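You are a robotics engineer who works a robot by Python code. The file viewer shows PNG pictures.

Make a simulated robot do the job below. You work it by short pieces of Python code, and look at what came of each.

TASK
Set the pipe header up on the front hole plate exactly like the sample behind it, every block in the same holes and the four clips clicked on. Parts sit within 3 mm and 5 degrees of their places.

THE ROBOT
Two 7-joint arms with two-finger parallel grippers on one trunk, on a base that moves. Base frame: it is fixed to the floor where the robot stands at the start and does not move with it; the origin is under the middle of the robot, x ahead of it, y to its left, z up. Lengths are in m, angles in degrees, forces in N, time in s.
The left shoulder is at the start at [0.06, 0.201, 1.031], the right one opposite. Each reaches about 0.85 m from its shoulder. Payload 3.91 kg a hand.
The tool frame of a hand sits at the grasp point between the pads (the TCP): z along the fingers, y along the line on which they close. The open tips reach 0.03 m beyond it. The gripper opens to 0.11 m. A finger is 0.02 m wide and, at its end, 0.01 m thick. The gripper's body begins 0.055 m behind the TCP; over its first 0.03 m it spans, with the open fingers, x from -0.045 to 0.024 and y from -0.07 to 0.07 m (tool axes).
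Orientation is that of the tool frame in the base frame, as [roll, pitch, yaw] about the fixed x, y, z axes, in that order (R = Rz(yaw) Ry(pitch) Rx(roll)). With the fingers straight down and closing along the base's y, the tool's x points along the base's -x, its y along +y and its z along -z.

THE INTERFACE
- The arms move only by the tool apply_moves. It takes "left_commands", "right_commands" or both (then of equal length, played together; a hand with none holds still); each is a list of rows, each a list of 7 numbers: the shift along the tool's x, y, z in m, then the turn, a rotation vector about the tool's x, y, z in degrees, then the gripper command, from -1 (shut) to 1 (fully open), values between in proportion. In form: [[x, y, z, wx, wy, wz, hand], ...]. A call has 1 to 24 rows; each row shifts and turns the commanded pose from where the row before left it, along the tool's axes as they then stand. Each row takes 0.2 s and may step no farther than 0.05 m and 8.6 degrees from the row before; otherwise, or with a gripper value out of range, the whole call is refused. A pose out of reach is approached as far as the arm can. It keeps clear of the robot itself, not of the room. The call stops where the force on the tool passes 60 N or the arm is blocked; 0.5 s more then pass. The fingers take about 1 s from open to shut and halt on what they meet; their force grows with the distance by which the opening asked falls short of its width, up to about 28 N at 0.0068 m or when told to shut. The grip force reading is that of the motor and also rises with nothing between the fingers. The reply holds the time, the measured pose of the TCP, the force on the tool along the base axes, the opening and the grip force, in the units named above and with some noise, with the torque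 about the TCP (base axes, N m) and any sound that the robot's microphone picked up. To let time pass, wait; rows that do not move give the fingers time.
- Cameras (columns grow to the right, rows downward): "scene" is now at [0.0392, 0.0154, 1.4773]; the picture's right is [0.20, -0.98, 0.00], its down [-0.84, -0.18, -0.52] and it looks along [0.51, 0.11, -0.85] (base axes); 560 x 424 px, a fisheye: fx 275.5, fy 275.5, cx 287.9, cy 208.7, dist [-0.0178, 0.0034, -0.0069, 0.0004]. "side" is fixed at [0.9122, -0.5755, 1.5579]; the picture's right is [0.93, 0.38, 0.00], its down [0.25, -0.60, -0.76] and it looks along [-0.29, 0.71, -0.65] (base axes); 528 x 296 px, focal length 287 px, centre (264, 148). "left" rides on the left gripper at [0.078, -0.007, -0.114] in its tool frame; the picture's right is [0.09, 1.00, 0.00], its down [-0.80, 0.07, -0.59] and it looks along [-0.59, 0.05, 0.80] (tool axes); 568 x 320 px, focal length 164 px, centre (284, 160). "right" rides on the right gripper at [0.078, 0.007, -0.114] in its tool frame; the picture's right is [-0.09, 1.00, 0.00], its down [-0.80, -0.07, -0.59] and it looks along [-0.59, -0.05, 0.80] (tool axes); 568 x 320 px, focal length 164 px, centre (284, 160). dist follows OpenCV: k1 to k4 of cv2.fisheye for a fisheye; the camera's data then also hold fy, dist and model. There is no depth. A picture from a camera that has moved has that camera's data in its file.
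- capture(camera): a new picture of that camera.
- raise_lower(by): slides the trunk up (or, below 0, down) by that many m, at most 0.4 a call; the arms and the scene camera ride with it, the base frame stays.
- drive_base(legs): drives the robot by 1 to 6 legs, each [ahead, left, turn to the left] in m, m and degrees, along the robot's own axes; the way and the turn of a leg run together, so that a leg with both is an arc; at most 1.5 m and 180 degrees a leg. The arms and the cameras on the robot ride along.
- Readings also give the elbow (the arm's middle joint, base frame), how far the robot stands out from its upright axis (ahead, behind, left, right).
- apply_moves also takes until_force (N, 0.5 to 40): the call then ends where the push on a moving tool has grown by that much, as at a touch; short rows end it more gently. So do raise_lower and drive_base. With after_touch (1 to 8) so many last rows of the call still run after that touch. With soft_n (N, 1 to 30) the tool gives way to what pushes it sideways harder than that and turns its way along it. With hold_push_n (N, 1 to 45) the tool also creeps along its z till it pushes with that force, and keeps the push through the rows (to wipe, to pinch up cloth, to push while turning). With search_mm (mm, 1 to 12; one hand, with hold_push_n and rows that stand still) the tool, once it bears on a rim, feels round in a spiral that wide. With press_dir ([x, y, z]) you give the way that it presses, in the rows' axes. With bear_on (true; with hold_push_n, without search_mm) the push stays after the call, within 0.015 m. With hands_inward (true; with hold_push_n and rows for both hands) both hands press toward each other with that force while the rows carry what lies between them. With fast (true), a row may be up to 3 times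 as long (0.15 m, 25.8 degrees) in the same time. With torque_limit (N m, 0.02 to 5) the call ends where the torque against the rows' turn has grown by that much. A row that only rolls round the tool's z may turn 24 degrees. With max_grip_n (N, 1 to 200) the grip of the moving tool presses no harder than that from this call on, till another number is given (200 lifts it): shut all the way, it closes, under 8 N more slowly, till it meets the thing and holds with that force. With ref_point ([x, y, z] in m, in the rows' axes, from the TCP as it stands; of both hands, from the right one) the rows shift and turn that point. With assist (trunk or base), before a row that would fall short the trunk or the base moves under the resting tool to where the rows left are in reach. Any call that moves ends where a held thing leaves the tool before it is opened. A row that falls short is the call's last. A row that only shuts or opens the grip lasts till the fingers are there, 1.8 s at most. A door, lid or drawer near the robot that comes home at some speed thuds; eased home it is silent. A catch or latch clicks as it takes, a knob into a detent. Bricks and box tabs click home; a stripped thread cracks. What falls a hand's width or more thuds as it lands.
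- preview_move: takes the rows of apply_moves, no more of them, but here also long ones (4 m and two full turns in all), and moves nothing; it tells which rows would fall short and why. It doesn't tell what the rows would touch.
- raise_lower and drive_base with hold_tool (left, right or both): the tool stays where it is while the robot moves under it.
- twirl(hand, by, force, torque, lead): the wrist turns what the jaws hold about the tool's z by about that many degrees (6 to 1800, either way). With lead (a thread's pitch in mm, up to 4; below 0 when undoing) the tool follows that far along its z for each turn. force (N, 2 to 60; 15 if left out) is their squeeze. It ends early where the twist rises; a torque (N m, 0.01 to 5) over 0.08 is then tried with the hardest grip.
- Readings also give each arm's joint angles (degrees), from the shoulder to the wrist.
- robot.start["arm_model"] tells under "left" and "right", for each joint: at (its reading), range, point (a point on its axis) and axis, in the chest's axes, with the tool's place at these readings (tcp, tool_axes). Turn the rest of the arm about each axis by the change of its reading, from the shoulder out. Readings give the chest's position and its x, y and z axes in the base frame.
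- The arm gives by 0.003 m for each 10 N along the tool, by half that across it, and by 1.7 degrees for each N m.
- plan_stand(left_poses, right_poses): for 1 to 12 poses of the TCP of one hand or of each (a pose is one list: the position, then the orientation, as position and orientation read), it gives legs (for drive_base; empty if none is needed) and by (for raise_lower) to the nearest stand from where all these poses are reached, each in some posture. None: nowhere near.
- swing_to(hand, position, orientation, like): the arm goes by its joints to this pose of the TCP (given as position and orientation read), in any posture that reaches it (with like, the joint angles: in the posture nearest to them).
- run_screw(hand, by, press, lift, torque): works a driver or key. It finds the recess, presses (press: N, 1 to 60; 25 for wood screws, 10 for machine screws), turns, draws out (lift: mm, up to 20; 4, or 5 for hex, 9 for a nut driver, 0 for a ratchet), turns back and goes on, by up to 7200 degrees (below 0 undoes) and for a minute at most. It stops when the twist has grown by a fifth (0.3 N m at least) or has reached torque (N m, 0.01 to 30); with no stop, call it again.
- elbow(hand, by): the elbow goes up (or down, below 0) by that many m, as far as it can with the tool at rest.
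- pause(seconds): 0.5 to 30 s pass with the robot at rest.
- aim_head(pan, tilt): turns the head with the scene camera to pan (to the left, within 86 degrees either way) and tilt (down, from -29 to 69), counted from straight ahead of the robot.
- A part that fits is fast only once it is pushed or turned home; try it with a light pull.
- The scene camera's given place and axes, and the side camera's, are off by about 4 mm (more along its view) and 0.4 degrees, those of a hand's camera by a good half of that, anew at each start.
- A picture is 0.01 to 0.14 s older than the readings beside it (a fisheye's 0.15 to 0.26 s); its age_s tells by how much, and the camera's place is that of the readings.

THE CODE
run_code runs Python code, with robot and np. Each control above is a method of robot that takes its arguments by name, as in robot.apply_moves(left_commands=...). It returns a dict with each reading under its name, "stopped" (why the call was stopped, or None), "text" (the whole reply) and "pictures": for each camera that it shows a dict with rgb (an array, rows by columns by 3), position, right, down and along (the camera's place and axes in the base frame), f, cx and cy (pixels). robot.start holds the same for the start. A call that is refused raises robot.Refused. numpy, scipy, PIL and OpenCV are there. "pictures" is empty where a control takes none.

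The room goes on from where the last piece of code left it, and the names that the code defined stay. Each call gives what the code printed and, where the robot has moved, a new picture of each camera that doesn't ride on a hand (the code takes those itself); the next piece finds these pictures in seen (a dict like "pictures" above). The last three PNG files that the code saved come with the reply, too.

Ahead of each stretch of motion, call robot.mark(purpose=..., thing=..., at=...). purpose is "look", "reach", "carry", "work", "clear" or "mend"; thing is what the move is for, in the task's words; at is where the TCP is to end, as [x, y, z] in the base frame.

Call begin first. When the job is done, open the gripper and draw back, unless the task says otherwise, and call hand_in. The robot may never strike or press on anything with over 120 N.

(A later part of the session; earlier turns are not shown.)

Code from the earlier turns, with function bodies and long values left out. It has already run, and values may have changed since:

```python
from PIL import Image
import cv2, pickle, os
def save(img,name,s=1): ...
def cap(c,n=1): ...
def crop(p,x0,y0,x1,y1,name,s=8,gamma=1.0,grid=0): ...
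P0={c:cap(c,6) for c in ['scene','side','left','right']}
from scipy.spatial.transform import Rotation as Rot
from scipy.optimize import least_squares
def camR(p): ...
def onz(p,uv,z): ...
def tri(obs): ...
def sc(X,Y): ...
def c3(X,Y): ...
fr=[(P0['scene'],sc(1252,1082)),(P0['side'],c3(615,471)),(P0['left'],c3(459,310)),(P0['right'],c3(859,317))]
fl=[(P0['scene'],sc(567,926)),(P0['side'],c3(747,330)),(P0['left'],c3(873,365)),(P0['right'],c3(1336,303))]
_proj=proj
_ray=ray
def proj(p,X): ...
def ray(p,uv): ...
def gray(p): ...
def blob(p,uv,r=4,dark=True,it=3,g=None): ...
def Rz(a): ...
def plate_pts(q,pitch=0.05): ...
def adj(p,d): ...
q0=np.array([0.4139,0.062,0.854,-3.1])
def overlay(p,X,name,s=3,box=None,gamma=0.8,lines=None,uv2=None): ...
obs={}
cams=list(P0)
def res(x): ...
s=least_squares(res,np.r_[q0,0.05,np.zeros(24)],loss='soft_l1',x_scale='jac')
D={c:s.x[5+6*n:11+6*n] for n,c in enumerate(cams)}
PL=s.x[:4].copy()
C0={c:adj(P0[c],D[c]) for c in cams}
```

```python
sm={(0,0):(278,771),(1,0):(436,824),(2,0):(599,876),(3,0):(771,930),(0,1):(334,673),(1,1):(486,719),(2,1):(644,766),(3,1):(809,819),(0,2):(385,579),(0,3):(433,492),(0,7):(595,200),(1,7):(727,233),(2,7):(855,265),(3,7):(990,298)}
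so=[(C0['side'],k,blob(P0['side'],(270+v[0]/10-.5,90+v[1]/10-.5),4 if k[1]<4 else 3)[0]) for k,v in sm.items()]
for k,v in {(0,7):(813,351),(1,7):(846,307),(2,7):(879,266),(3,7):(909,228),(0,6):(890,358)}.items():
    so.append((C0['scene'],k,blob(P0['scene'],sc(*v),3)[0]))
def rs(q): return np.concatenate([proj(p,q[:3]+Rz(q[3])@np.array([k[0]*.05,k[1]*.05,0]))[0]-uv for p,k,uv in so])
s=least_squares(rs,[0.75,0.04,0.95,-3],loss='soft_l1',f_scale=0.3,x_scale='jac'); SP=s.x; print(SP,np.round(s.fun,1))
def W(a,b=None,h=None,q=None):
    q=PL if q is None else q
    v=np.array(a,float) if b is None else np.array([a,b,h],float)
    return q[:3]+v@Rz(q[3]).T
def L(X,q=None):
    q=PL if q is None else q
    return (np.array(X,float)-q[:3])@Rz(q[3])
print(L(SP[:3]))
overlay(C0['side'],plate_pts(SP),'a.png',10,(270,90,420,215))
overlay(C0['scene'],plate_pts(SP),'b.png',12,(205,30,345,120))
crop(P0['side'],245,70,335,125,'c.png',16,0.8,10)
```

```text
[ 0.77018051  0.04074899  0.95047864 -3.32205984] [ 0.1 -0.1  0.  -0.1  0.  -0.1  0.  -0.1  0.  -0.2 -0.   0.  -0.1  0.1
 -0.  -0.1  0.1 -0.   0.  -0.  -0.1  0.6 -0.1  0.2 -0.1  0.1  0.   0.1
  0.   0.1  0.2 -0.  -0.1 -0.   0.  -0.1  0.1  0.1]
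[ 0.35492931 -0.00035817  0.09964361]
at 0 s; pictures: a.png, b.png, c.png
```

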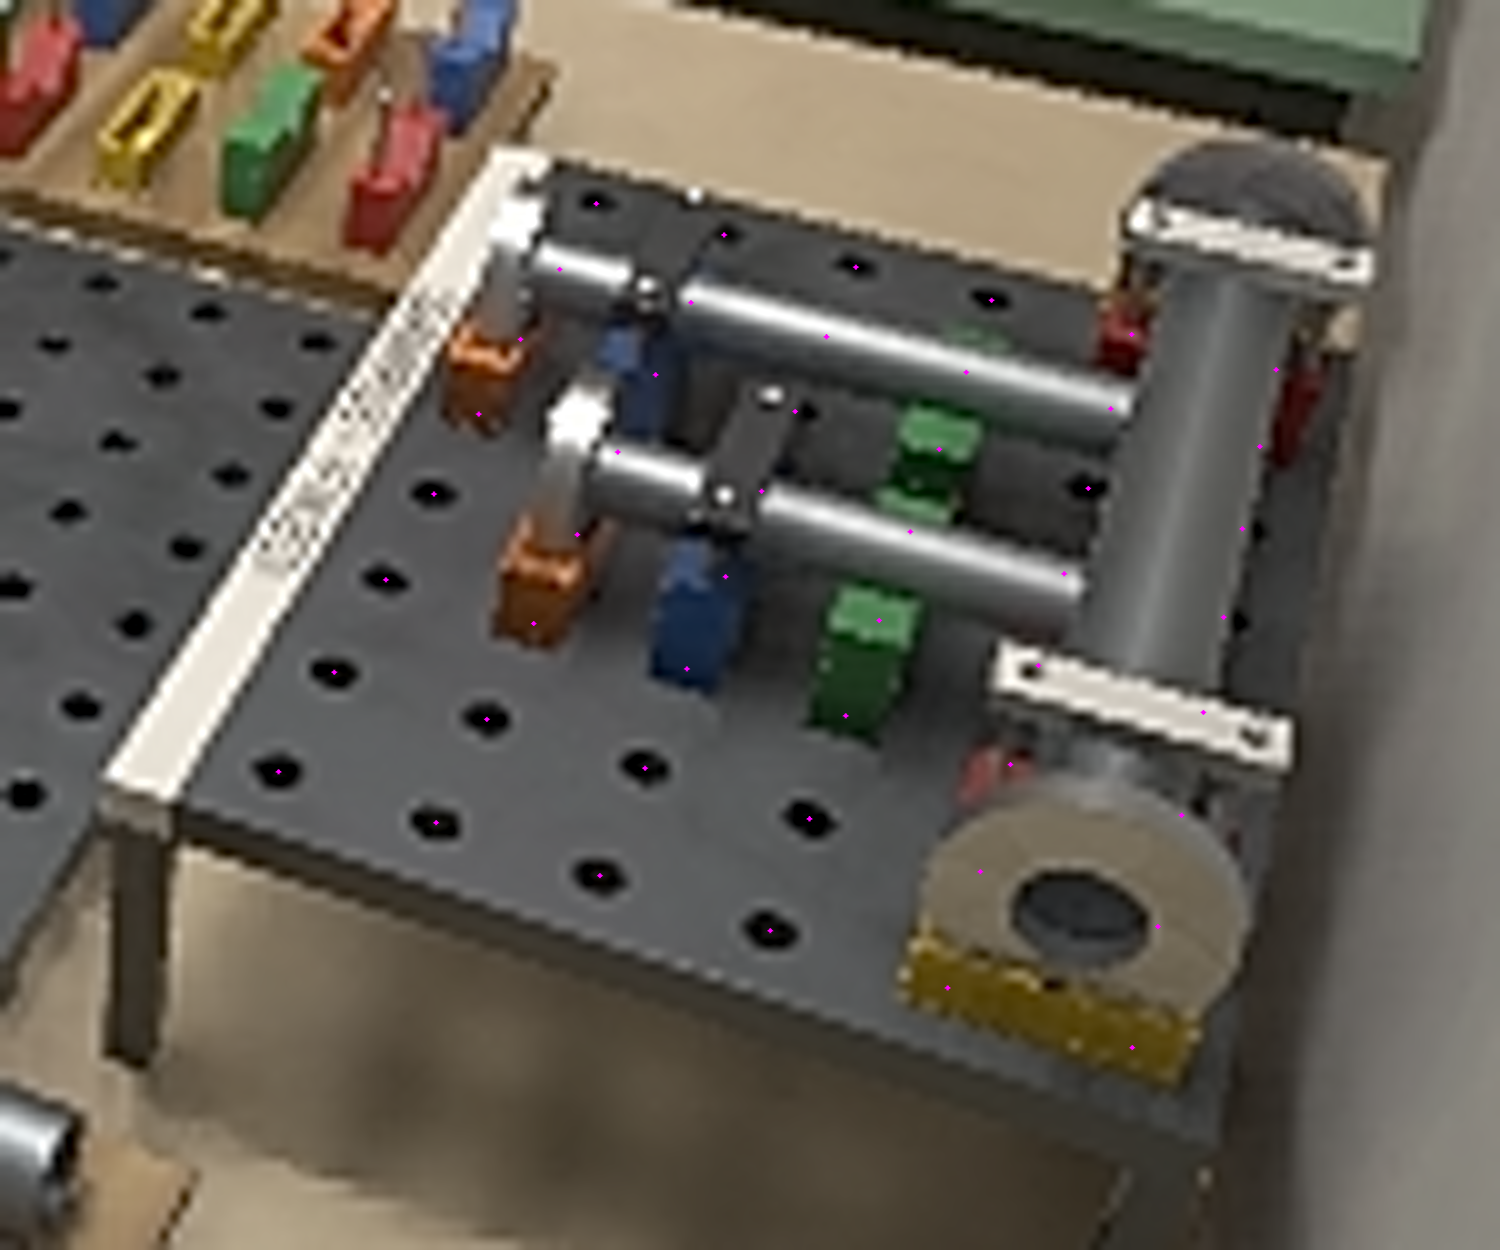

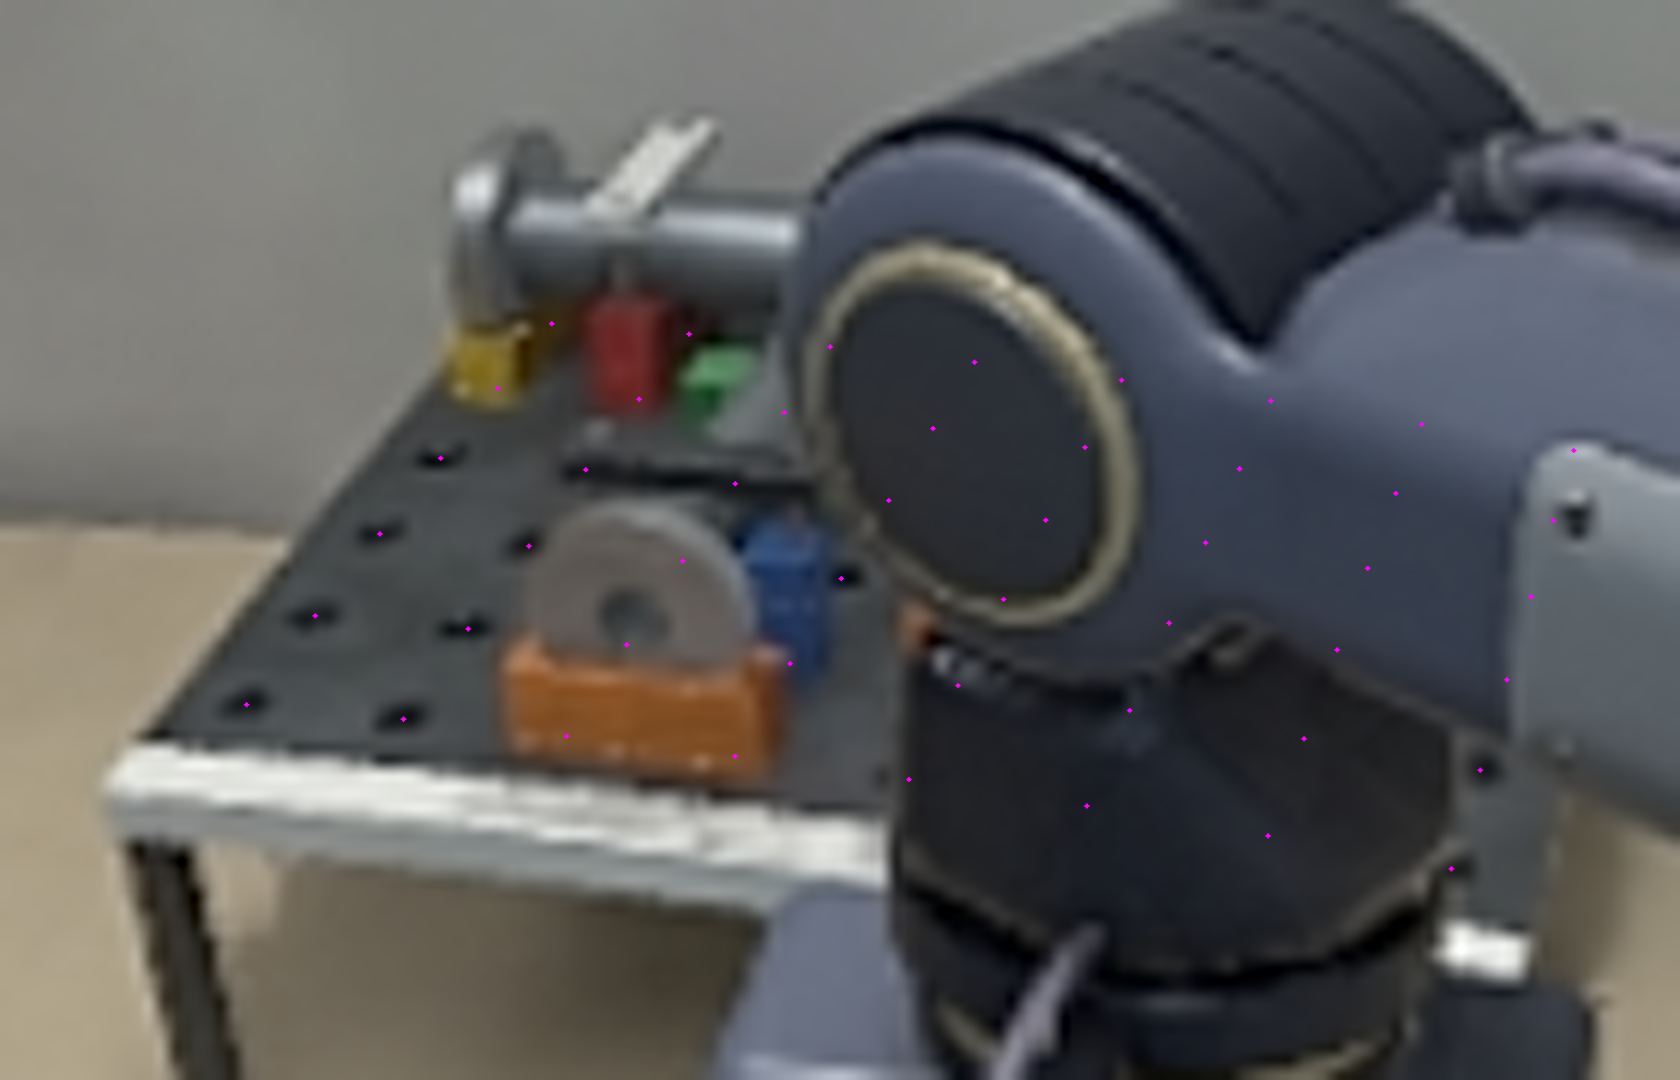

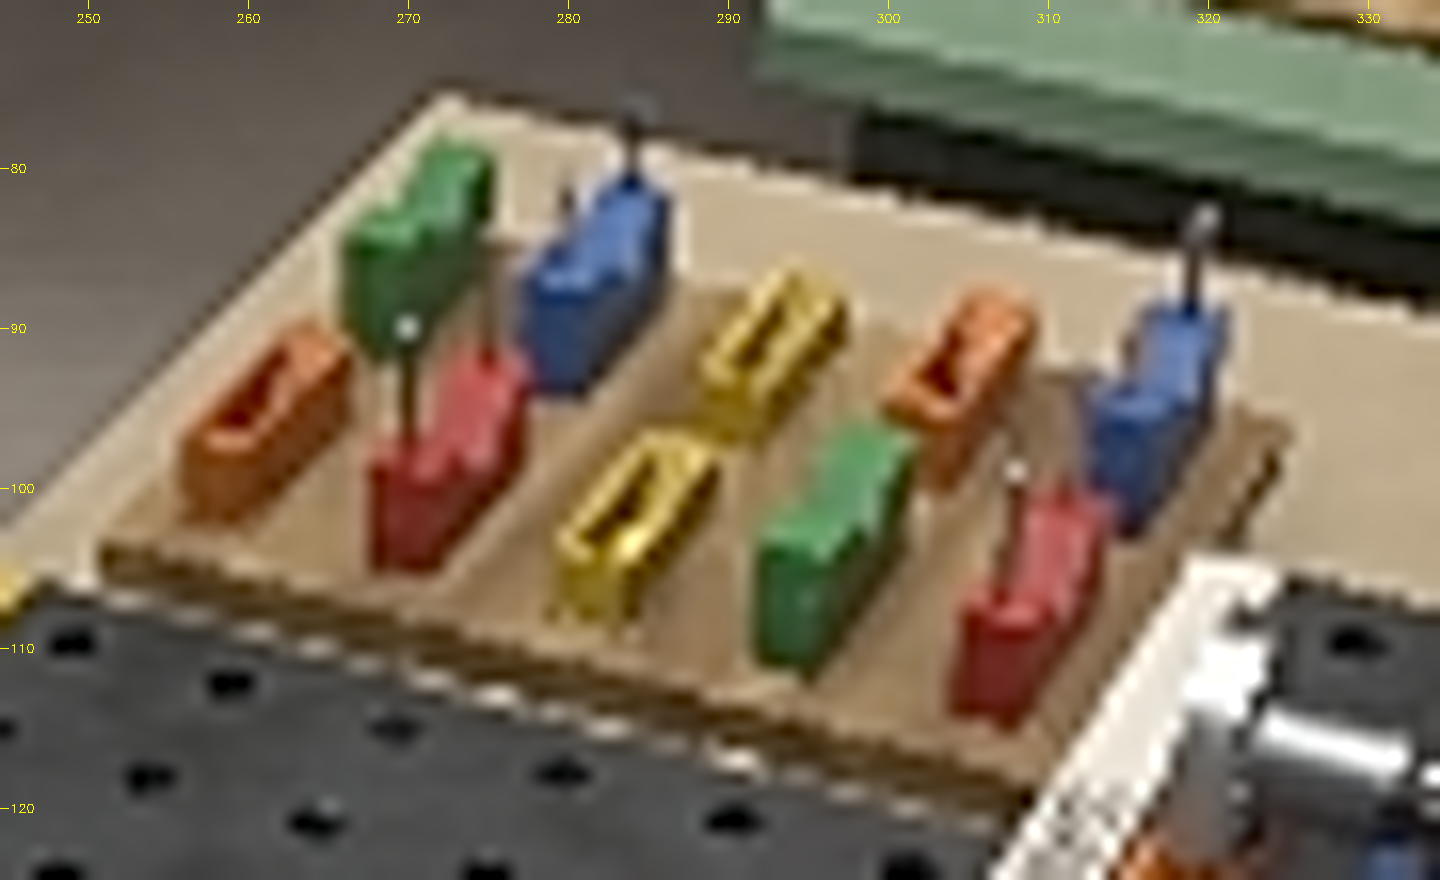

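```python
crop(P0['right'],415,70,568,210,'a.png',10,0.8,10)
crop(P0['left'],295,100,405,190,'b.png',12,0.8,10)
crop(P0['side'],115,160,295,296,'c.png',9,0.8,10)
```

```text
at 0 s; pictures: a.png, b.png, c.png
```

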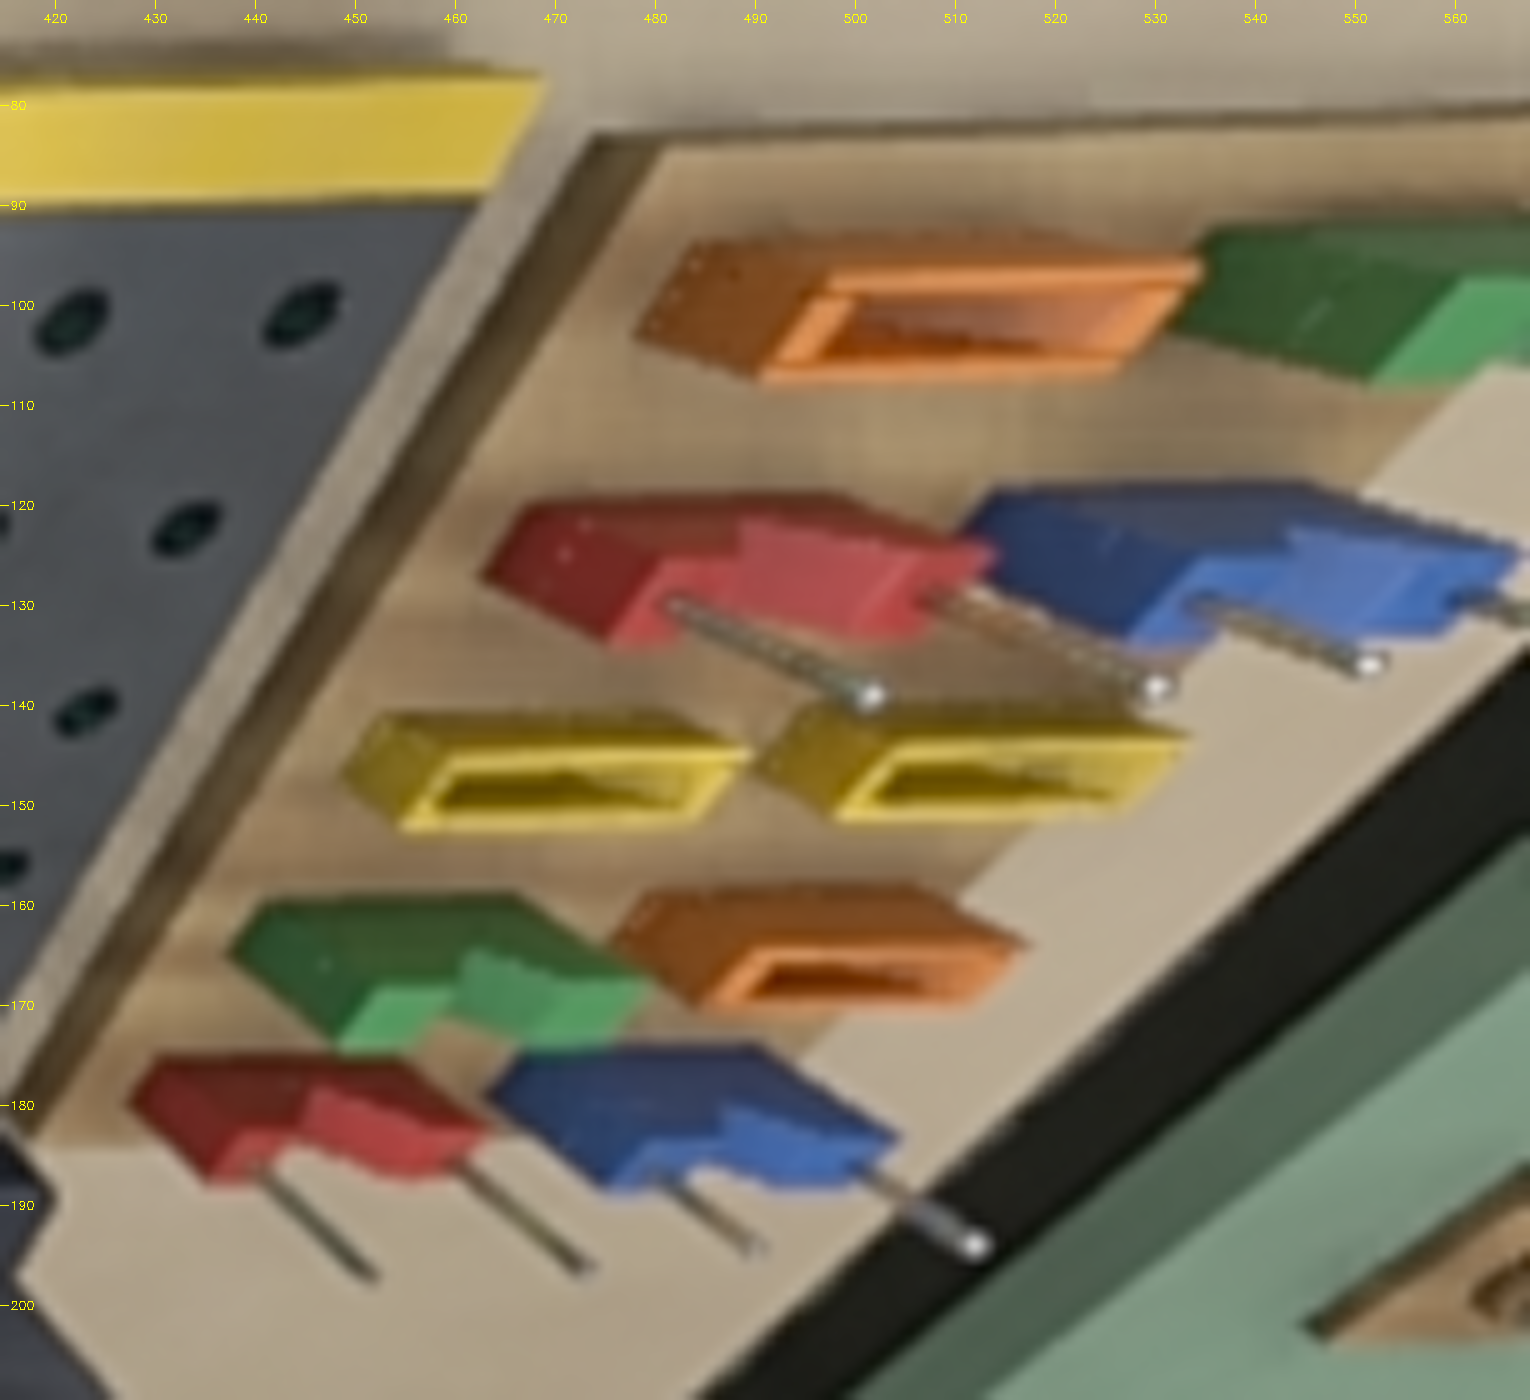

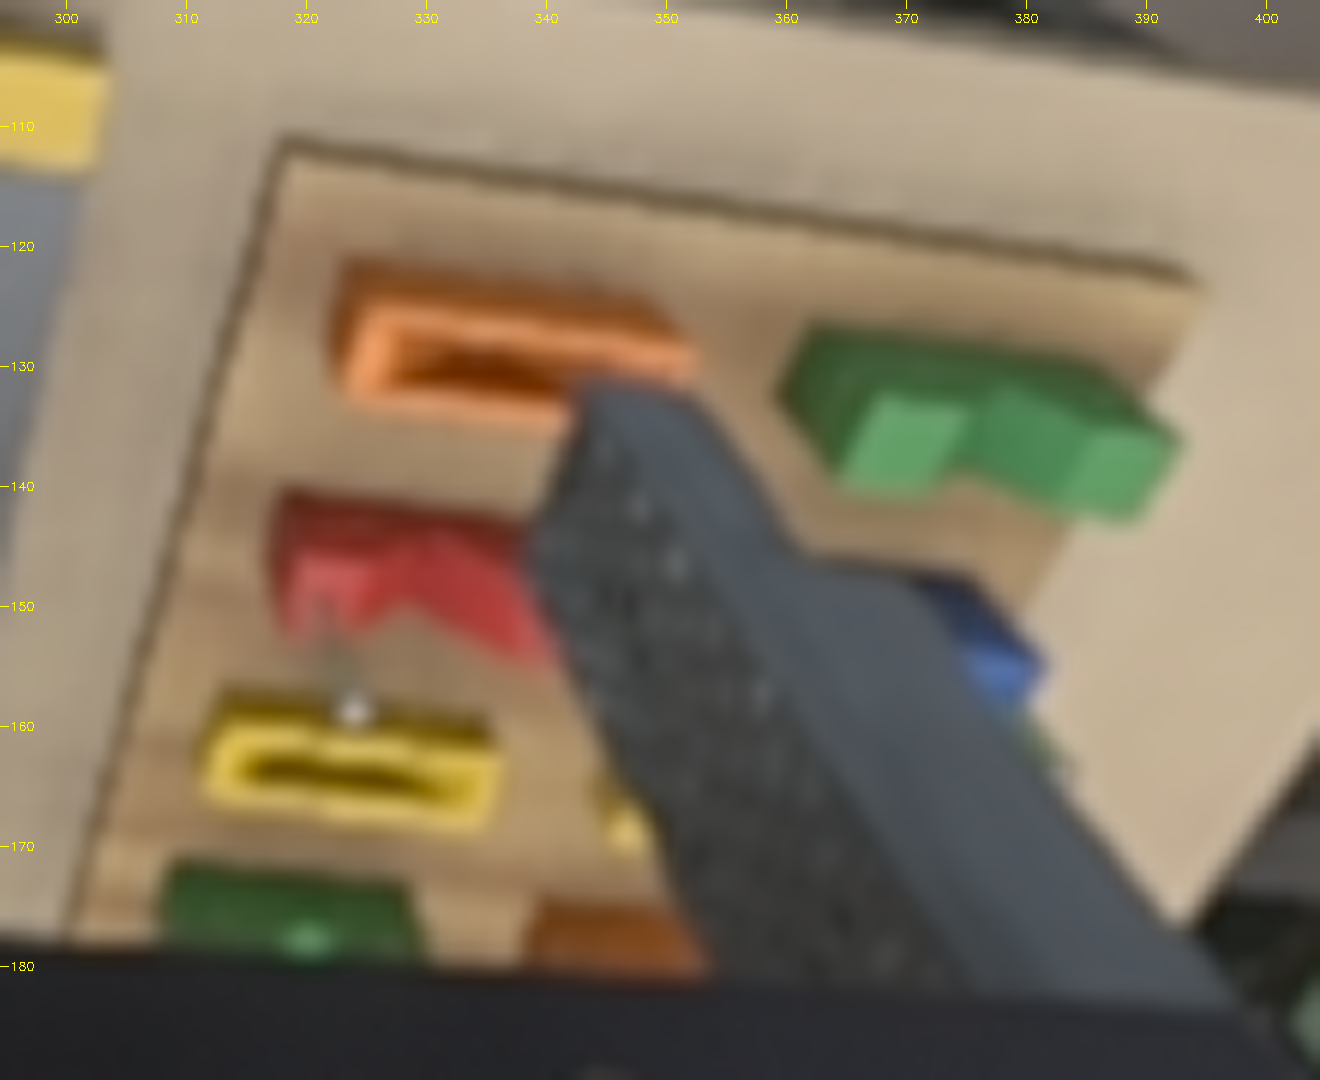

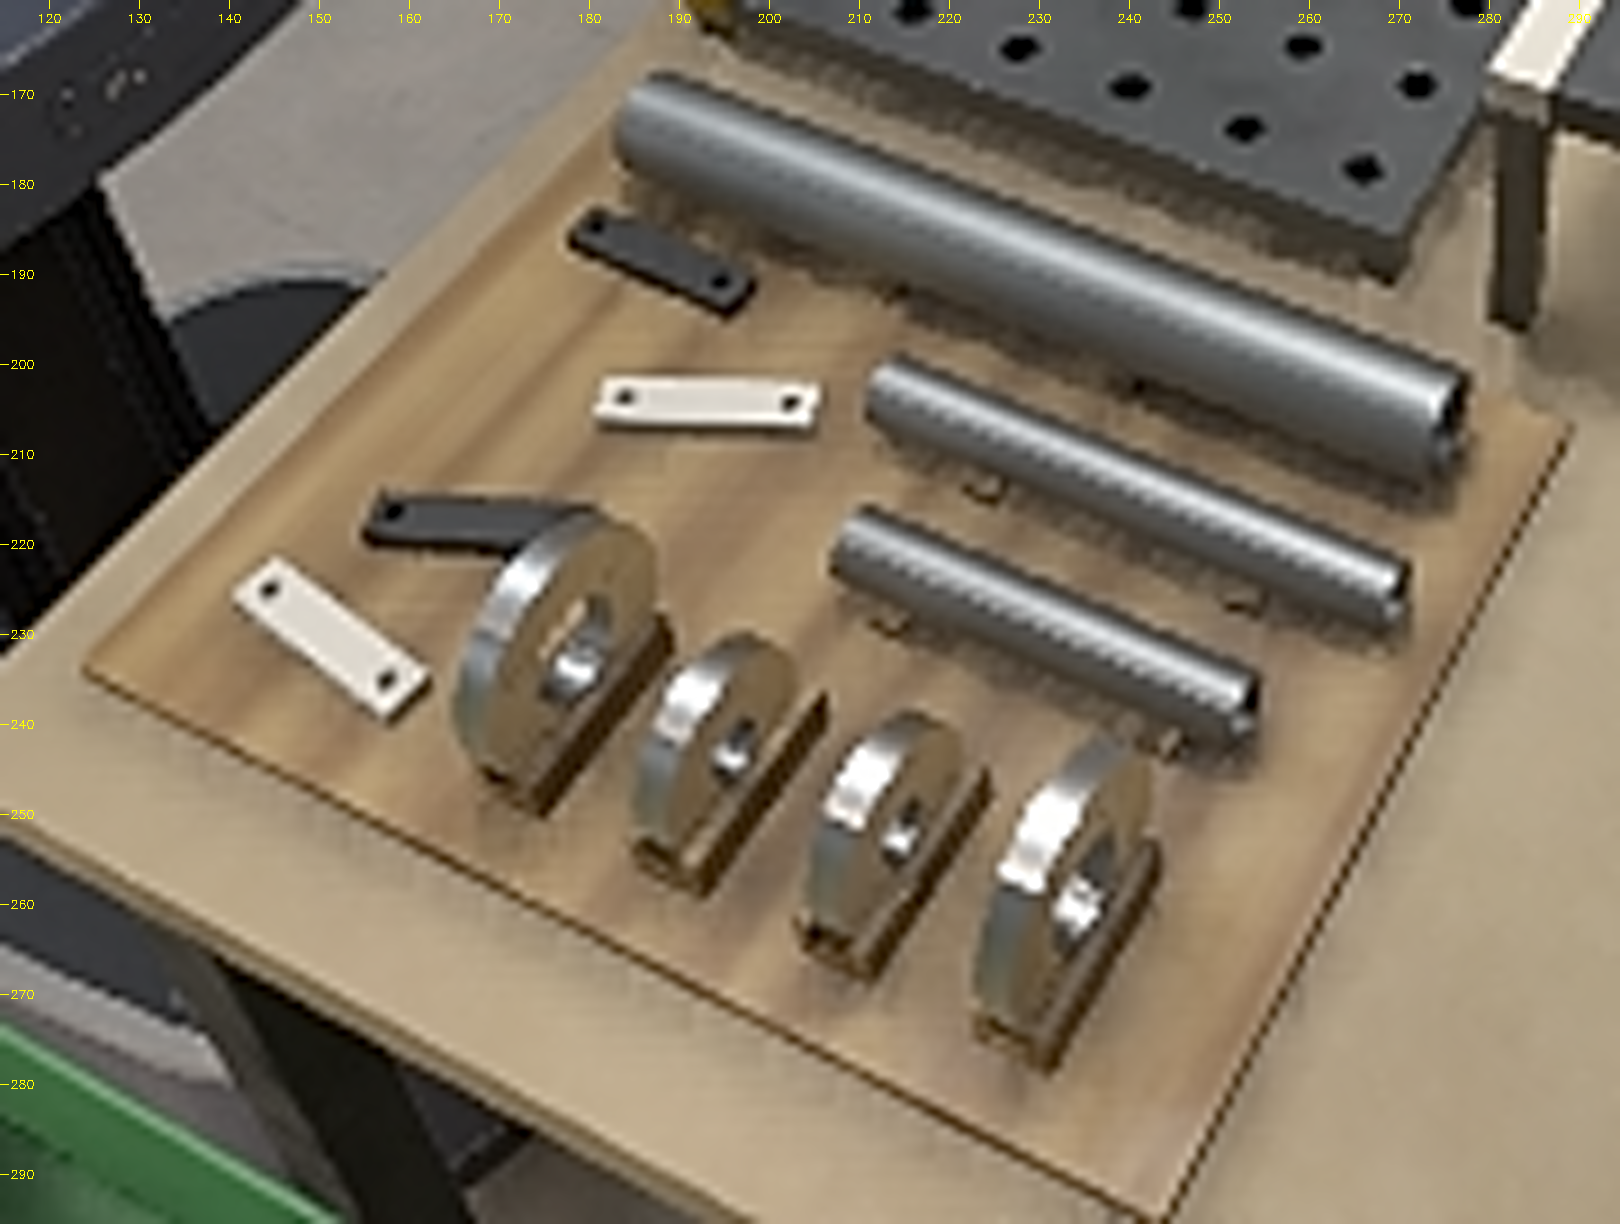

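```python
np.set_printoptions(suppress=True,precision=4,linewidth=160)
def mk(c,x0,y0,s,C=None):
    return lambda X,Y:((C or C0)[c],np.array([x0+X/s-.5,y0+Y/s-.5]))
rA=mk('right',415,70,10); lA=mk('left',295,100,12); sA=mk('side',245,70,16); cA=mk('scene',90,30,6)
sB=mk('side',115,160,9); cB=mk('scene',300,110,7); r3=mk('right',0,0,3); l3=mk('left',0,0,3); sS=mk('side',270,90,10); cS=mk('scene',205,30,12)
def T(name,*o,q=None):
    X,e=tri(o); print(name,np.round(L(X,q)*1000,1),[list(x) for x in e]); return X
T('rack FR top',rA(668,148),lA(288,155),cA(447,962))
T('rack FL top',lA(1205,287),cA(162,890))
T('rack FR bot',rA(592,135),lA(278,135),cA(449,978))
T('O top FR',rA(832,265),lA(368,302),cA(428,880))
T('O top BR',rA(757,382),lA(340,402),sA(222,445))
T('O top FL',rA(1205,260),lA(700,343),cA(308,862))
T('O bot FR',rA(695,242),lA(345,258),cA(433,923))
T('G top FR',rA(1462,278),lA(878,395),cA(255,838))
T('G top BR',rA(1368,383),lA(838,488),sA(385,247))
T('R top BR',rA(607,645),lA(285,640),sA(412,478))
T('R pin R',rA(872,694),lA(354,711),sA(407,327),cA(431,720))
T('R pin L',rA(1158,686),cA(349,712))
T('B pin R',rA(1369,664),cA(298,703))
T('Y top FR',rA(455,752),lA(228,722))
T('Y top BR',rA(398,830),lA(202,800),sA(612,560))
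T('Y top BL',rA(690,825),lA(487,833),sA(720,445))
T('R2 pin R',rA(374,1277),sA(1017,468),cA(595,500))
T('R2 pin L',rA(588,1270),cA(514,495))
T('B2 pin R',rA(757,1247),cA(449,495))
T('B2 pin L',rA(975,1244),sA(1207,215))
print('tray')
T('tray FR',sB(83,668),cB(848,1022),r3(381,266))
T('tray FL',cB(120,857),r3(777,257),l3(386,240))
T('W1 f',sB(269,589),cB(766,887),r3(457,330))
T('W1 b',sB(387,679),cB(791,769),r3(479,396))
T('K1 f',sB(393,511),cB(677,831),r3(521,345))
T('K1 b',cB(630,702),r3(570,407))
T('W2 f',sB(626,397),cB(511,706),r3(625,389))
T('W2 b',sB(791,403),cB(471,586),l3(311,396))
T('K2 f',sB(594,227),cB(345,795),r3(678,316))
T('K2 b',sB(720,281),cB(372,676),r3(688,385))
T('main front',cB(232,778),r3(730,312),l3(336,286))
T('main back',sB(1450,425),l3(455,552))
T('long front',cB(441,520),l3(340,428))
T('short front',cB(574,503),l3(290,441))
print('sample')
T('white holes',sS(1160,218),cS(625,205),q=SP)
T('white holes',sS(1347,263),cS(678,135),q=SP)
T('blue pin L',sS(695,195),cS(597,430),q=SP)
```

```text
rack FR top [-29.8 418.2 -12.2] [[np.float64(-0.8), np.float64(-0.0)], [np.float64(-0.6), np.float64(0.4)], [np.float64(-0.8), np.float64(0.1)]]
rack FL top [-29.8 636.2 -12.7] [[np.float64(-0.6), np.float64(0.4)], [np.float64(-0.4), np.float64(0.2)]]
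rack FR bot [-29.2 420.7 -29. ] [[np.float64(0.5), np.float64(-0.2)], [np.float64(0.1), np.float64(0.2)], [np.float64(0.2), np.float64(0.2)]]
O top FR [-10.3 432.4  20.7] [[np.float64(-1.2), np.float64(1.9)], [np.float64(-1.8), np.float64(0.9)], [np.float64(-2.0), np.float64(1.6)]]
O top BR [  8.3 433.8  22.5] [[np.float64(1.3), np.float64(-0.5)], [np.float64(-0.8), np.float64(-0.5)], [np.float64(0.5), np.float64(-0.1)]]
O top FL [-11.8 509.8  20. ] [[np.float64(0.4), np.float64(0.4)], [np.float64(-0.6), np.float64(0.8)], [np.float64(-0.4), np.float64(0.9)]]
O bot FR [ -9.6 437.8 -11.4] [[np.float64(-0.4), np.float64(0.2)], [np.float64(-0.3), np.float64(0.1)], [np.float64(-0.4), np.float64(0.1)]]
G top FR [-10.6 545.7  31.5] [[np.float64(-0.0), np.float64(0.3)], [np.float64(-0.8), np.float64(0.7)], [np.float64(-0.6), np.float64(0.7)]]
G top BR [  8.2 544.8  33.3] [[np.float64(1.2), np.float64(-0.5)], [np.float64(-0.7), np.float64(-0.4)], [np.float64(0.4), np.float64(-0.2)]]
R top BR [ 68.2 436.8  26.7] [[np.float64(0.7), np.float64(-0.5)], [np.float64(-0.9), np.float64(-0.7)], [np.float64(0.6), np.float64(-0.3)]]
R pin R [ 59.7 444.8  68.5] [[np.float64(-0.1), np.float64(0.2)], [np.float64(-0.1), np.float64(0.1)], [np.float64(0.1), np.float64(-0.2)], [np.float64(0.1), np.float64(0.5)]]
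R pin L [ 58.5 501.6  68.3] [[np.float64(-0.1), np.float64(-0.2)], [np.float64(-0.0), np.float64(-0.1)]]
B pin R [ 53.1 532.9  73.6] [[np.float64(0.3), np.float64(0.6)], [np.float64(0.0), np.float64(0.4)]]
Y top FR [107.5 438.   10.5] [[np.float64(-0.0), np.float64(-0.2)], [np.float64(-0.0), np.float64(0.2)]]
Y top BR [129.1 435.   14.5] [[np.float64(0.8), np.float64(-0.0)], [np.float64(-0.3), np.float64(-0.2)], [np.float64(0.1), np.float64(0.1)]]
Y top BL [131.3 513.   11.6] [[np.float64(0.7), np.float64(-0.1)], [np.float64(-0.4), np.float64(-0.2)], [np.float64(0.2), np.float64(0.0)]]
R2 pin R [239.5 444.5  68.3] [[np.float64(-0.7), np.float64(-0.1)], [np.float64(-0.1), np.float64(0.0)], [np.float64(-0.3), np.float64(-0.2)]]
R2 pin L [232.8 495.3  72.4] [[np.float64(-0.0), np.float64(-0.2)], [np.float64(0.0), np.float64(-0.1)]]
B2 pin R [235.8 549.7  64.1] [[np.float64(0.0), np.float64(0.1)], [np.float64(-0.0), np.float64(0.1)]]
B2 pin L [240.6 616.4  61.1] [[np.float64(0.7), np.float64(0.3)], [np.float64(-0.1), np.float64(0.3)]]
tray
tray FR [ -39.9 -359.1  -25.1] [[np.float64(-0.3), np.float64(0.0)], [np.float64(-0.3), np.float64(0.3)], [np.float64(0.2), np.float64(0.6)]]
tray FL [-39.1 -60.3 -25.3] [[np.float64(-0.2), np.float64(0.4)], [np.float64(-0.1), np.float64(-0.0)], [np.float64(-0.0), np.float64(0.5)]]
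W1 f [   4.1 -315.   -11.2] [[np.float64(0.2), np.float64(-0.0)], [np.float64(0.0), np.float64(0.2)], [np.float64(-0.1), np.float64(0.1)]]
W1 b [  61.2 -324.4  -11.2] [[np.float64(-0.0), np.float64(-0.1)], [np.float64(0.1), np.float64(0.2)], [np.float64(0.2), np.float64(0.2)]]
K1 f [  19.1 -273.3  -12.3] [[np.float64(0.2), np.float64(0.1)], [np.float64(-0.7), np.float64(0.5)], [np.float64(-0.9), np.float64(0.6)]]
K1 b [  72.5 -249.8   -8.4] [[np.float64(-0.1), np.float64(0.2)], [np.float64(-0.1), np.float64(0.3)]]
W2 f [  59.3 -200.2  -12.3] [[np.float64(0.1), np.float64(-0.0)], [np.float64(-0.3), np.float64(0.4)], [np.float64(-0.4), np.float64(0.4)]]
W2 b [ 113.1 -177.7  -12. ] [[np.float64(0.1), np.float64(0.1)], [np.float64(-0.2), np.float64(0.4)], [np.float64(-0.3), np.float64(0.4)]]
K2 f [  -0.3 -140.2  -11.1] [[np.float64(0.4), np.float64(-0.3)], [np.float64(-0.0), np.float64(0.9)], [np.float64(-0.3), np.float64(0.8)]]
K2 b [  57.1 -143.3  -10.7] [[np.float64(-0.2), np.float64(-0.1)], [np.float64(0.2), np.float64(0.5)], [np.float64(0.5), np.float64(0.7)]]
main front [ -5.7 -95.8  -3. ] [[np.float64(0.2), np.float64(-0.1)], [np.float64(0.4), np.float64(0.3)], [np.float64(-0.2), np.float64(-0.4)]]
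main back [317.9 -99.4  -6.9] [[np.float64(-3.5), np.float64(1.3)], [np.float64(2.4), np.float64(2.4)]]
long front [ 143.  -161.4   -8.6] [[np.float64(0.0), np.float64(-0.1)], [np.float64(0.0), np.float64(-0.1)]]
short front [ 167.6 -218.9   -8.1] [[np.float64(-0.1), np.float64(0.3)], [np.float64(-0.1), np.float64(0.3)]]
sample
white holes [195.4 298.5  77.9] [[np.float64(-0.2), np.float64(0.4)], [np.float64(-0.2), np.float64(-0.3)]]
white holes [255.1 301.6  76.5] [[np.float64(-0.1), np.float64(0.1)], [np.float64(-0.1), np.float64(-0.1)]]
blue pin L [ 50.5 253.5  74. ] [[np.float64(-0.0), np.float64(0.0)], [np.float64(-0.0), np.float64(-0.0)]]
at 0 s; pictures: none, as the robot has not moved
```

```python
def T(name,*o,q=None):
    X,e=tri(o); print(name,np.round(L(X,q)*1000,1),np.round(np.array(e),1).tolist()); return X
def Rtool(psi):
    # fingers down; psi = heading of tool x in the plate frame (180: camera toward the robot)
    x=Rz(PL[3]+psi)@np.array([1,0,0.]); z=np.array([0,0,-1.]); return np.c_[x,np.cross(z,x),z]
def eul(R): return Rot.from_matrix(R).as_euler('xyz',degrees=True)
def pose(a,b,h,psi): return list(map(float,np.r_[W(a,b,h),eul(Rtool(psi))]))
LP=[pose(0,.474,.025,-90),pose(.24,.584,.025,-90),pose(.24,.584,.12,-90),pose(.225,0,.035,180),pose(.225,0,.13,180),pose(.225,.35,.035,180),pose(0,.225,.035,-90),pose(.05,.125,.035,-90),pose(0,.584,.025,-90)]
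RP=[pose(.16,-.097,0.01,180),pose(.225,.175,.07,90),pose(.225,.35,.1,180),pose(.225,.35,.18,180),pose(.3,-.31,.06,90),pose(.3,-.31,.18,90),pose(.03,-.32,.01,180),pose(0,.225,.1,90),pose(.225,.3,.1,180)]
print(robot.plan_stand(left_poses=LP,right_poses=RP)['text'])
print(robot.plan_stand(left_poses=LP)['text'])
print(robot.plan_stand(right_poses=RP)['text'])
s3=mk('side',0,0,3); c1=mk('scene',0,0,1)
print('table edge',onz(C0['right'],(304/3,224/3),0.822),onz(C0['left'],(1313/3,340/3),0.822))
print('base front',onz(C0['right'],(790/3,85/3),0.2),onz(C0['right'],(790/3,85/3),0.1),onz(C0['left'],(620/3,80/3),0.2))
print(tri([s3(512,372),c1(203,297)]))
print('legs',onz(C0['right'],(622/3,160/3),0),onz(C0['right'],(1192/3,165/3),0),onz(C0['left'],(1015/3,230/3),0))
crop(P0['scene'],80,190,480,424,'a.png',4,0.6,20)
```

```text
legs: [[0.15, 0.225, 0.0]]
by: 0.1
legs: [[0.15, 0.15, 0.0]]
by: 0.1
legs: [[0.15, 0.15, 0.0], [0.0, 0.0, 30.0]]
by: 0.1
table edge [ 0.3235 -0.334   0.822 ] [0.389  0.8149 0.822 ]
base front [ 0.2469 -0.0285  0.2   ] [ 0.2422 -0.0379  0.1   ] [ 0.2454 -0.0158  0.2   ]
(array([0.1338, 0.2418, 0.813 ]), [array([ 2.1, -1.6]), array([3.2, 3.4])])
legs [ 0.328  -0.4156  0.    ] [0.44   0.7692 0.    ] [0.4413 0.7732 0.    ]
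at 0 s; pictures: scene, side, a.png
```

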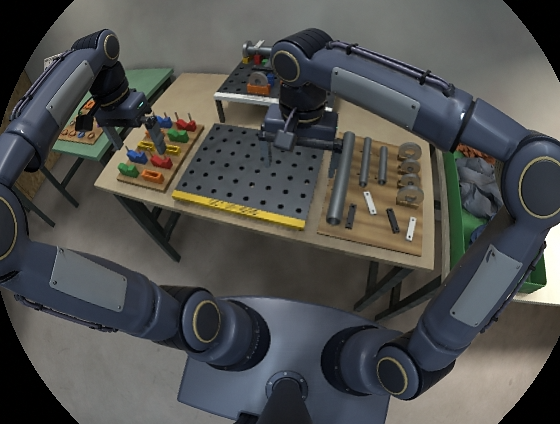

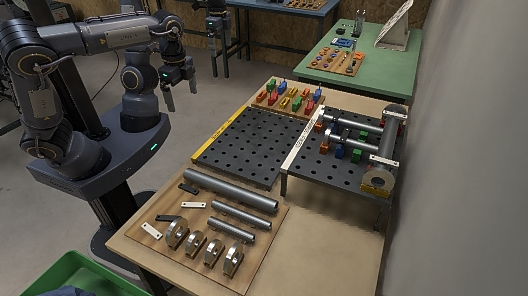

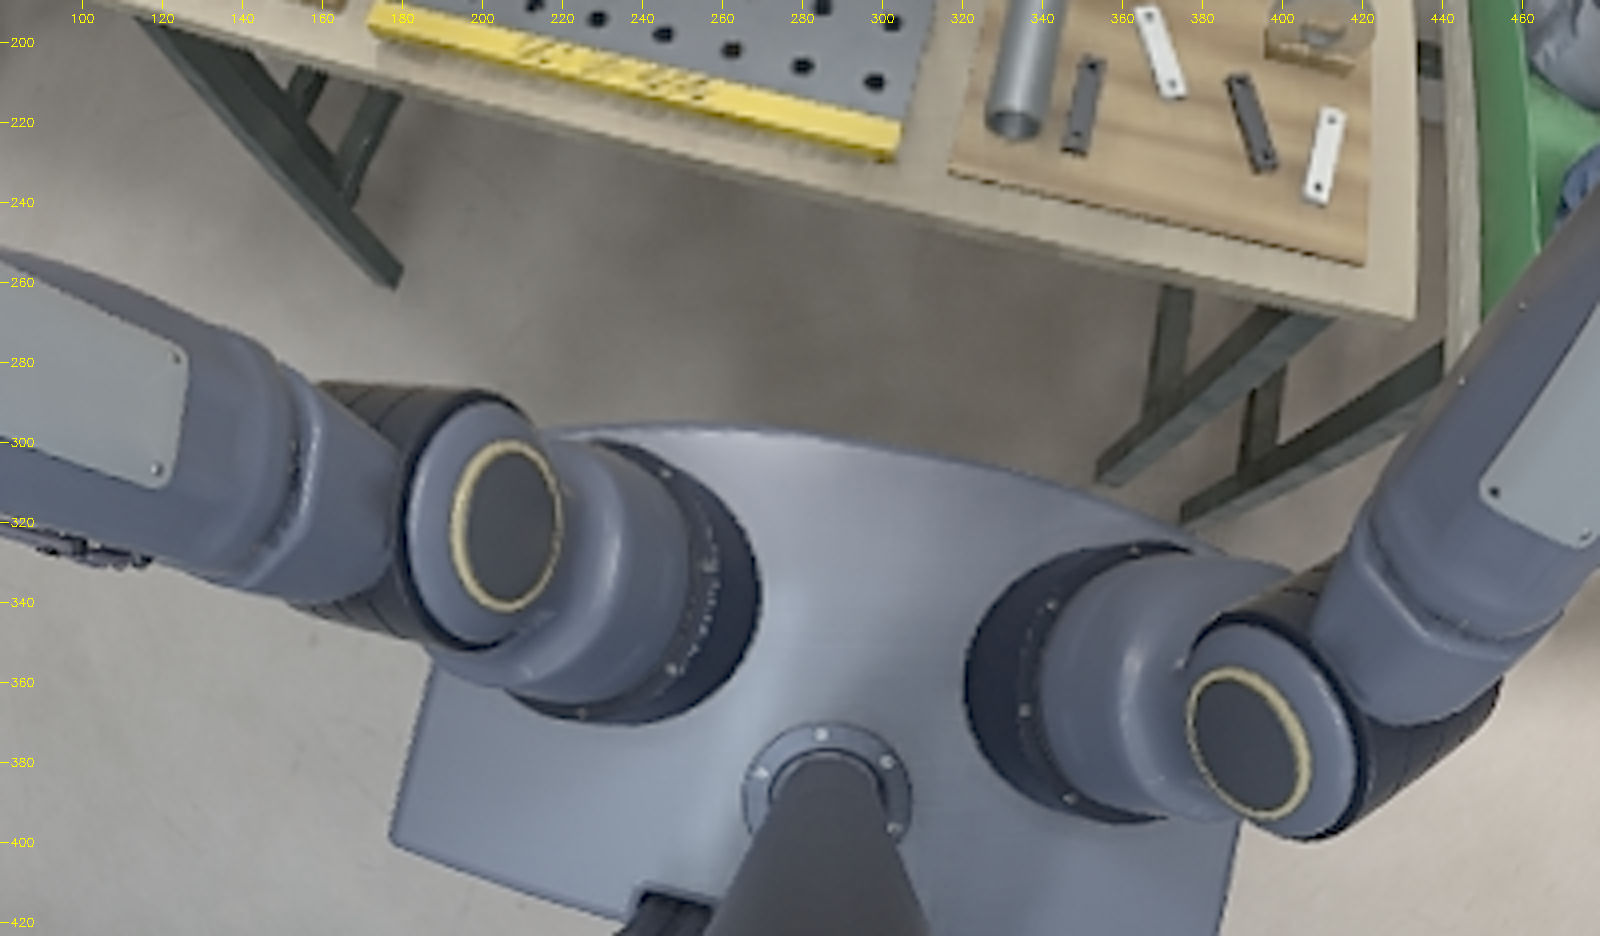

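```python
print('deck',[onz(C0['scene'],uv,0.815) for uv in [(240,296),(280,299),(320,305),(360,315)]])
AM=robot.start['arm_model']
def fk(hand,q,full=False):
    m=AM[hand]; R=np.eye(3); t=np.zeros(3); pts=[]
    for i in range(7):
        ax=np.array(m['axis'][i]); ax=ax/np.linalg.norm(ax); p=np.array(m['point'][i])
        pts.append(R@p+t)
        Ri=Rot.from_rotvec(ax*np.radians(q[i]-m['at'][i])).as_matrix()
        t=t+R@(p-Ri@p); R=R@Ri
    o=(R@np.array(m['tcp'])+t, R@np.array(m['tool_axes']).T)
    return o+(pts,) if full else o
def ik(hand,X,Rt,chest,yaw,q0):
    Rc=Rz(yaw); Xl=Rc.T@(X-chest); Rl=Rc.T@Rt; rg=np.array(AM[hand]['range'])
    def f(q):
        p,R=fk(hand,q)
        return np.r_[(p-Xl)*1000,Rot.from_matrix(R.T@Rl).as_rotvec()*300,(q-q0)*0.003]
    s=least_squares(f,np.clip(q0,rg[:,0]+3.1,rg[:,1]-3.1),bounds=(rg[:,0]+3,rg[:,1]-3),max_nfev=60)
    return s.x,np.linalg.norm(s.fun[:6])
for st in [(0.125,0.21,0.0),(0.125,0.21,0.08)]:
    ch=np.array([st[0],st[1],1.03+st[2]]); print(st)
    for hand,PP in (('left',LP),('right',RP)):
        for p in PP:
            q,e=ik(hand,np.array(p[:3]),Rot.from_euler('xyz',p[3:],degrees=True).as_matrix(),ch,0,np.array(AM[hand]['at']))
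            print(hand,np.round(L(p[:3]),3),np.round(q),round(e,1))
```

```text
deck [array([0.1658, 0.1585, 0.815 ]), array([0.1806, 0.0607, 0.815 ]), array([ 0.1843, -0.0376,  0.815 ]), array([ 0.1745, -0.1399,  0.815 ])]
(0.125, 0.21, 0.0)
left [-0.     0.474  0.025] [ -6.  15. -30. 127. -20.  34.  80.] 0.0
left [0.24  0.584 0.025] [ 10.  49. -21.  63.  -3.  62.  65.] 0.0
left [0.24  0.584 0.12 ] [  8.  42. -19.  57.  -6.  75.  66.] 0.0
left [ 0.225 -0.     0.035] [-39.  72.  -2.  51. -15.  70.  42.] 0.0
left [ 0.225 -0.     0.13 ] [-41.  67.   0.  44. -15.  83.  41.] 0.0
left [0.225 0.35  0.035] [ -6.  44.  -4.  85. -21.  55.  13.] 0.0
left [0.    0.225 0.035] [-63.  34. -40. 129.   6.  33. 108.] 0.0
left [0.05  0.125 0.035] [-63.  46. -31. 110.  10.  41. 117.] 0.0
left [-0.     0.584  0.025] [ 11.  18. -31. 113. -10.  38.  54.] 0.0
right [ 0.16  -0.097  0.01 ] [ 18.  33.  16. 106. -40.  48.  28.] 0.0
right [0.225 0.175 0.07 ] [-34.  54. -12.  73.  -9.  63. 124.] 0.0
right [0.225 0.35  0.1  ] [-35.  79.  22.  29. -36.  89.  52.] 0.0
right [0.225 0.35  0.18 ] [-42.  83.  22.   5. -37. 106.  44.] 0.4
right [ 0.3  -0.31  0.06] [ 26.  49.   5.  50. -23.  74.  76.] 0.0
right [ 0.3  -0.31  0.18] [ 23.  45.   9.  37. -26.  92.  74.] 0.0
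right [ 0.03 -0.32  0.01] [ 49.  17.   5. 112. -26.  39. -22.] 0.0
right [0.    0.225 0.1  ] [-69.  39. -23. 106.   2.  53. 141.] 0.0
right [0.225 0.3   0.1  ] [-29.  69.  22.  47. -36.  83.  53.] 0.0
(0.125, 0.21, 0.08)
left [-0.     0.474  0.025] [ -3.  33. -35. 127.   0.  16.  61.] 0.0
left [0.24  0.584 0.025] [ 12.  56. -22.  64.  -1.  54.  63.] 0.0
left [0.24  0.584 0.12 ] [ 10.  47. -21.  63.  -4.  64.  65.] 0.0
left [ 0.225 -0.     0.035] [-37.  79.  -3.  52. -15.  61.  42.] 0.0
left [ 0.225 -0.     0.13 ] [-39.  71.  -1.  51. -15.  72.  42.] 0.0
left [0.225 0.35  0.035] [ -5.  52.  -6.  85. -22.  45.  13.] 0.0
left [0.    0.225 0.035] [-56.  51. -37. 130.  33.  19.  83.] 0.0
left [0.05  0.125 0.035] [-58.  58. -28. 111.  17.  29. 110.] 0.0
left [-0.     0.584  0.025] [ 14.  32. -34. 114.   6.  25.  40.] 0.0
right [ 0.16  -0.097  0.01 ] [ 19.  44.  12. 106. -50.  38.  35.] 0.0
right [0.225 0.175 0.07 ] [-26.  61.  -4.  75. -19.  54. 130.] 0.0
right [0.225 0.35  0.1  ] [-33.  82.  19.  36. -36.  79.  53.] 0.0
right [0.225 0.35  0.18 ] [-35.  79.  22.  29. -36.  89.  52.] 0.0
right [ 0.3  -0.31  0.06] [ 28.  55.   3.  53. -23.  65.  76.] 0.0
right [ 0.3  -0.31  0.18] [ 24.  47.   3.  47. -22.  79.  74.] 0.0
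right [ 0.03 -0.32  0.01] [ 54.  30.   8. 112. -38.  29. -12.] 0.0
right [0.    0.225 0.1  ] [-64.  49. -20. 110.   3.  39. 139.] 0.0
right [0.225 0.3   0.1  ] [-27.  74.  19.  52. -37.  73.  55.] 0.0
at 0 s; pictures: none, as the robot has not moved
```

```python
r=robot.capture(camera='left'); print(r['text'])
def toolpose(r,hand):
    return np.array(r[hand+'_position'],float),Rot.from_euler('xyz',r[hand+'_orientation'],degrees=True).as_matrix()
def capt(c,n=4):
    ims=[];ps=[]
    for i in range(n):
        r=robot.capture(camera=c); p=r['pictures'][c]; ims.append(p['rgb'].astype(float)); ps.append((p,r))
    p=dict(p); p['rgb']=np.mean(ims,0)
    for k in ('position','right','down','along'): p[k]=np.mean([x[0][k] for x in ps],0)
    p['name']=c
    if c in('left','right') and c+'_position' in r:
        p['tcp']=np.mean([x[1][c+'_position'] for x in ps],0)
        p['Rt']=Rot.from_euler('xyz',[x[1][c+'_orientation'] for x in ps],degrees=True).mean().as_matrix()
        p['w']=np.mean([x[1][c+'_gripper_width'] for x in ps])
    return p
robot.mark(purpose='reach',thing='the stand at the bench for blocks, plate and pipes',at=[0.466,0.619,1.147])
r=robot.drive_base(legs=[[0.13,0.235,0.0]]); print(r['text'])
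```

```text
taken
time: 2.0
left_position: [0.4667, 0.6167, 1.1493]
left_orientation: [-180.0, 0.1, 179.8]
left_ft_force: [0.1, 0.5, -0.6]
left_moment: [0.03, 0.0, 0.0]
left_gripper_width: 0.1101
left_grasp_force: 0.0
left_joint angles: [6.7, -5.1, -4.9, 89.7, -20.1, 91.2, -12.8]
left_elbow: [0.165, 0.5465, 1.3489]
right_position: [0.5016, 0.2914, 1.1074]
right_orientation: [180.0, 0.0, 179.8]
right_ft_force: [-0.1, 0.2, -0.2]
right_moment: [0.01, -0.01, 0.03]
right_gripper_width: 0.1103
right_grasp_force: 0.0
right_joint angles: [-27.7, 33.2, 30.5, 81.5, -27.1, 87.5, 62.0]
right_elbow: [0.3531, 0.0182, 1.3254]
trunk travel left (down, up): [-0.475, 0.115]
robot x, y, heading: [0.1335, 0.2332, -0.2]
stands out: [0.422, 0.287, 0.453, 0.295]
chest position: [0.1301, 0.2349, 1.0322]
chest axes: [[1.0, -0.0024, -0.0007], [0.0024, 1.0, -0.0002], [0.0007, 0.0002, 1.0]]
head pan, tilt: [11.8, 58.7]
at 2 s; pictures: scene, side
```

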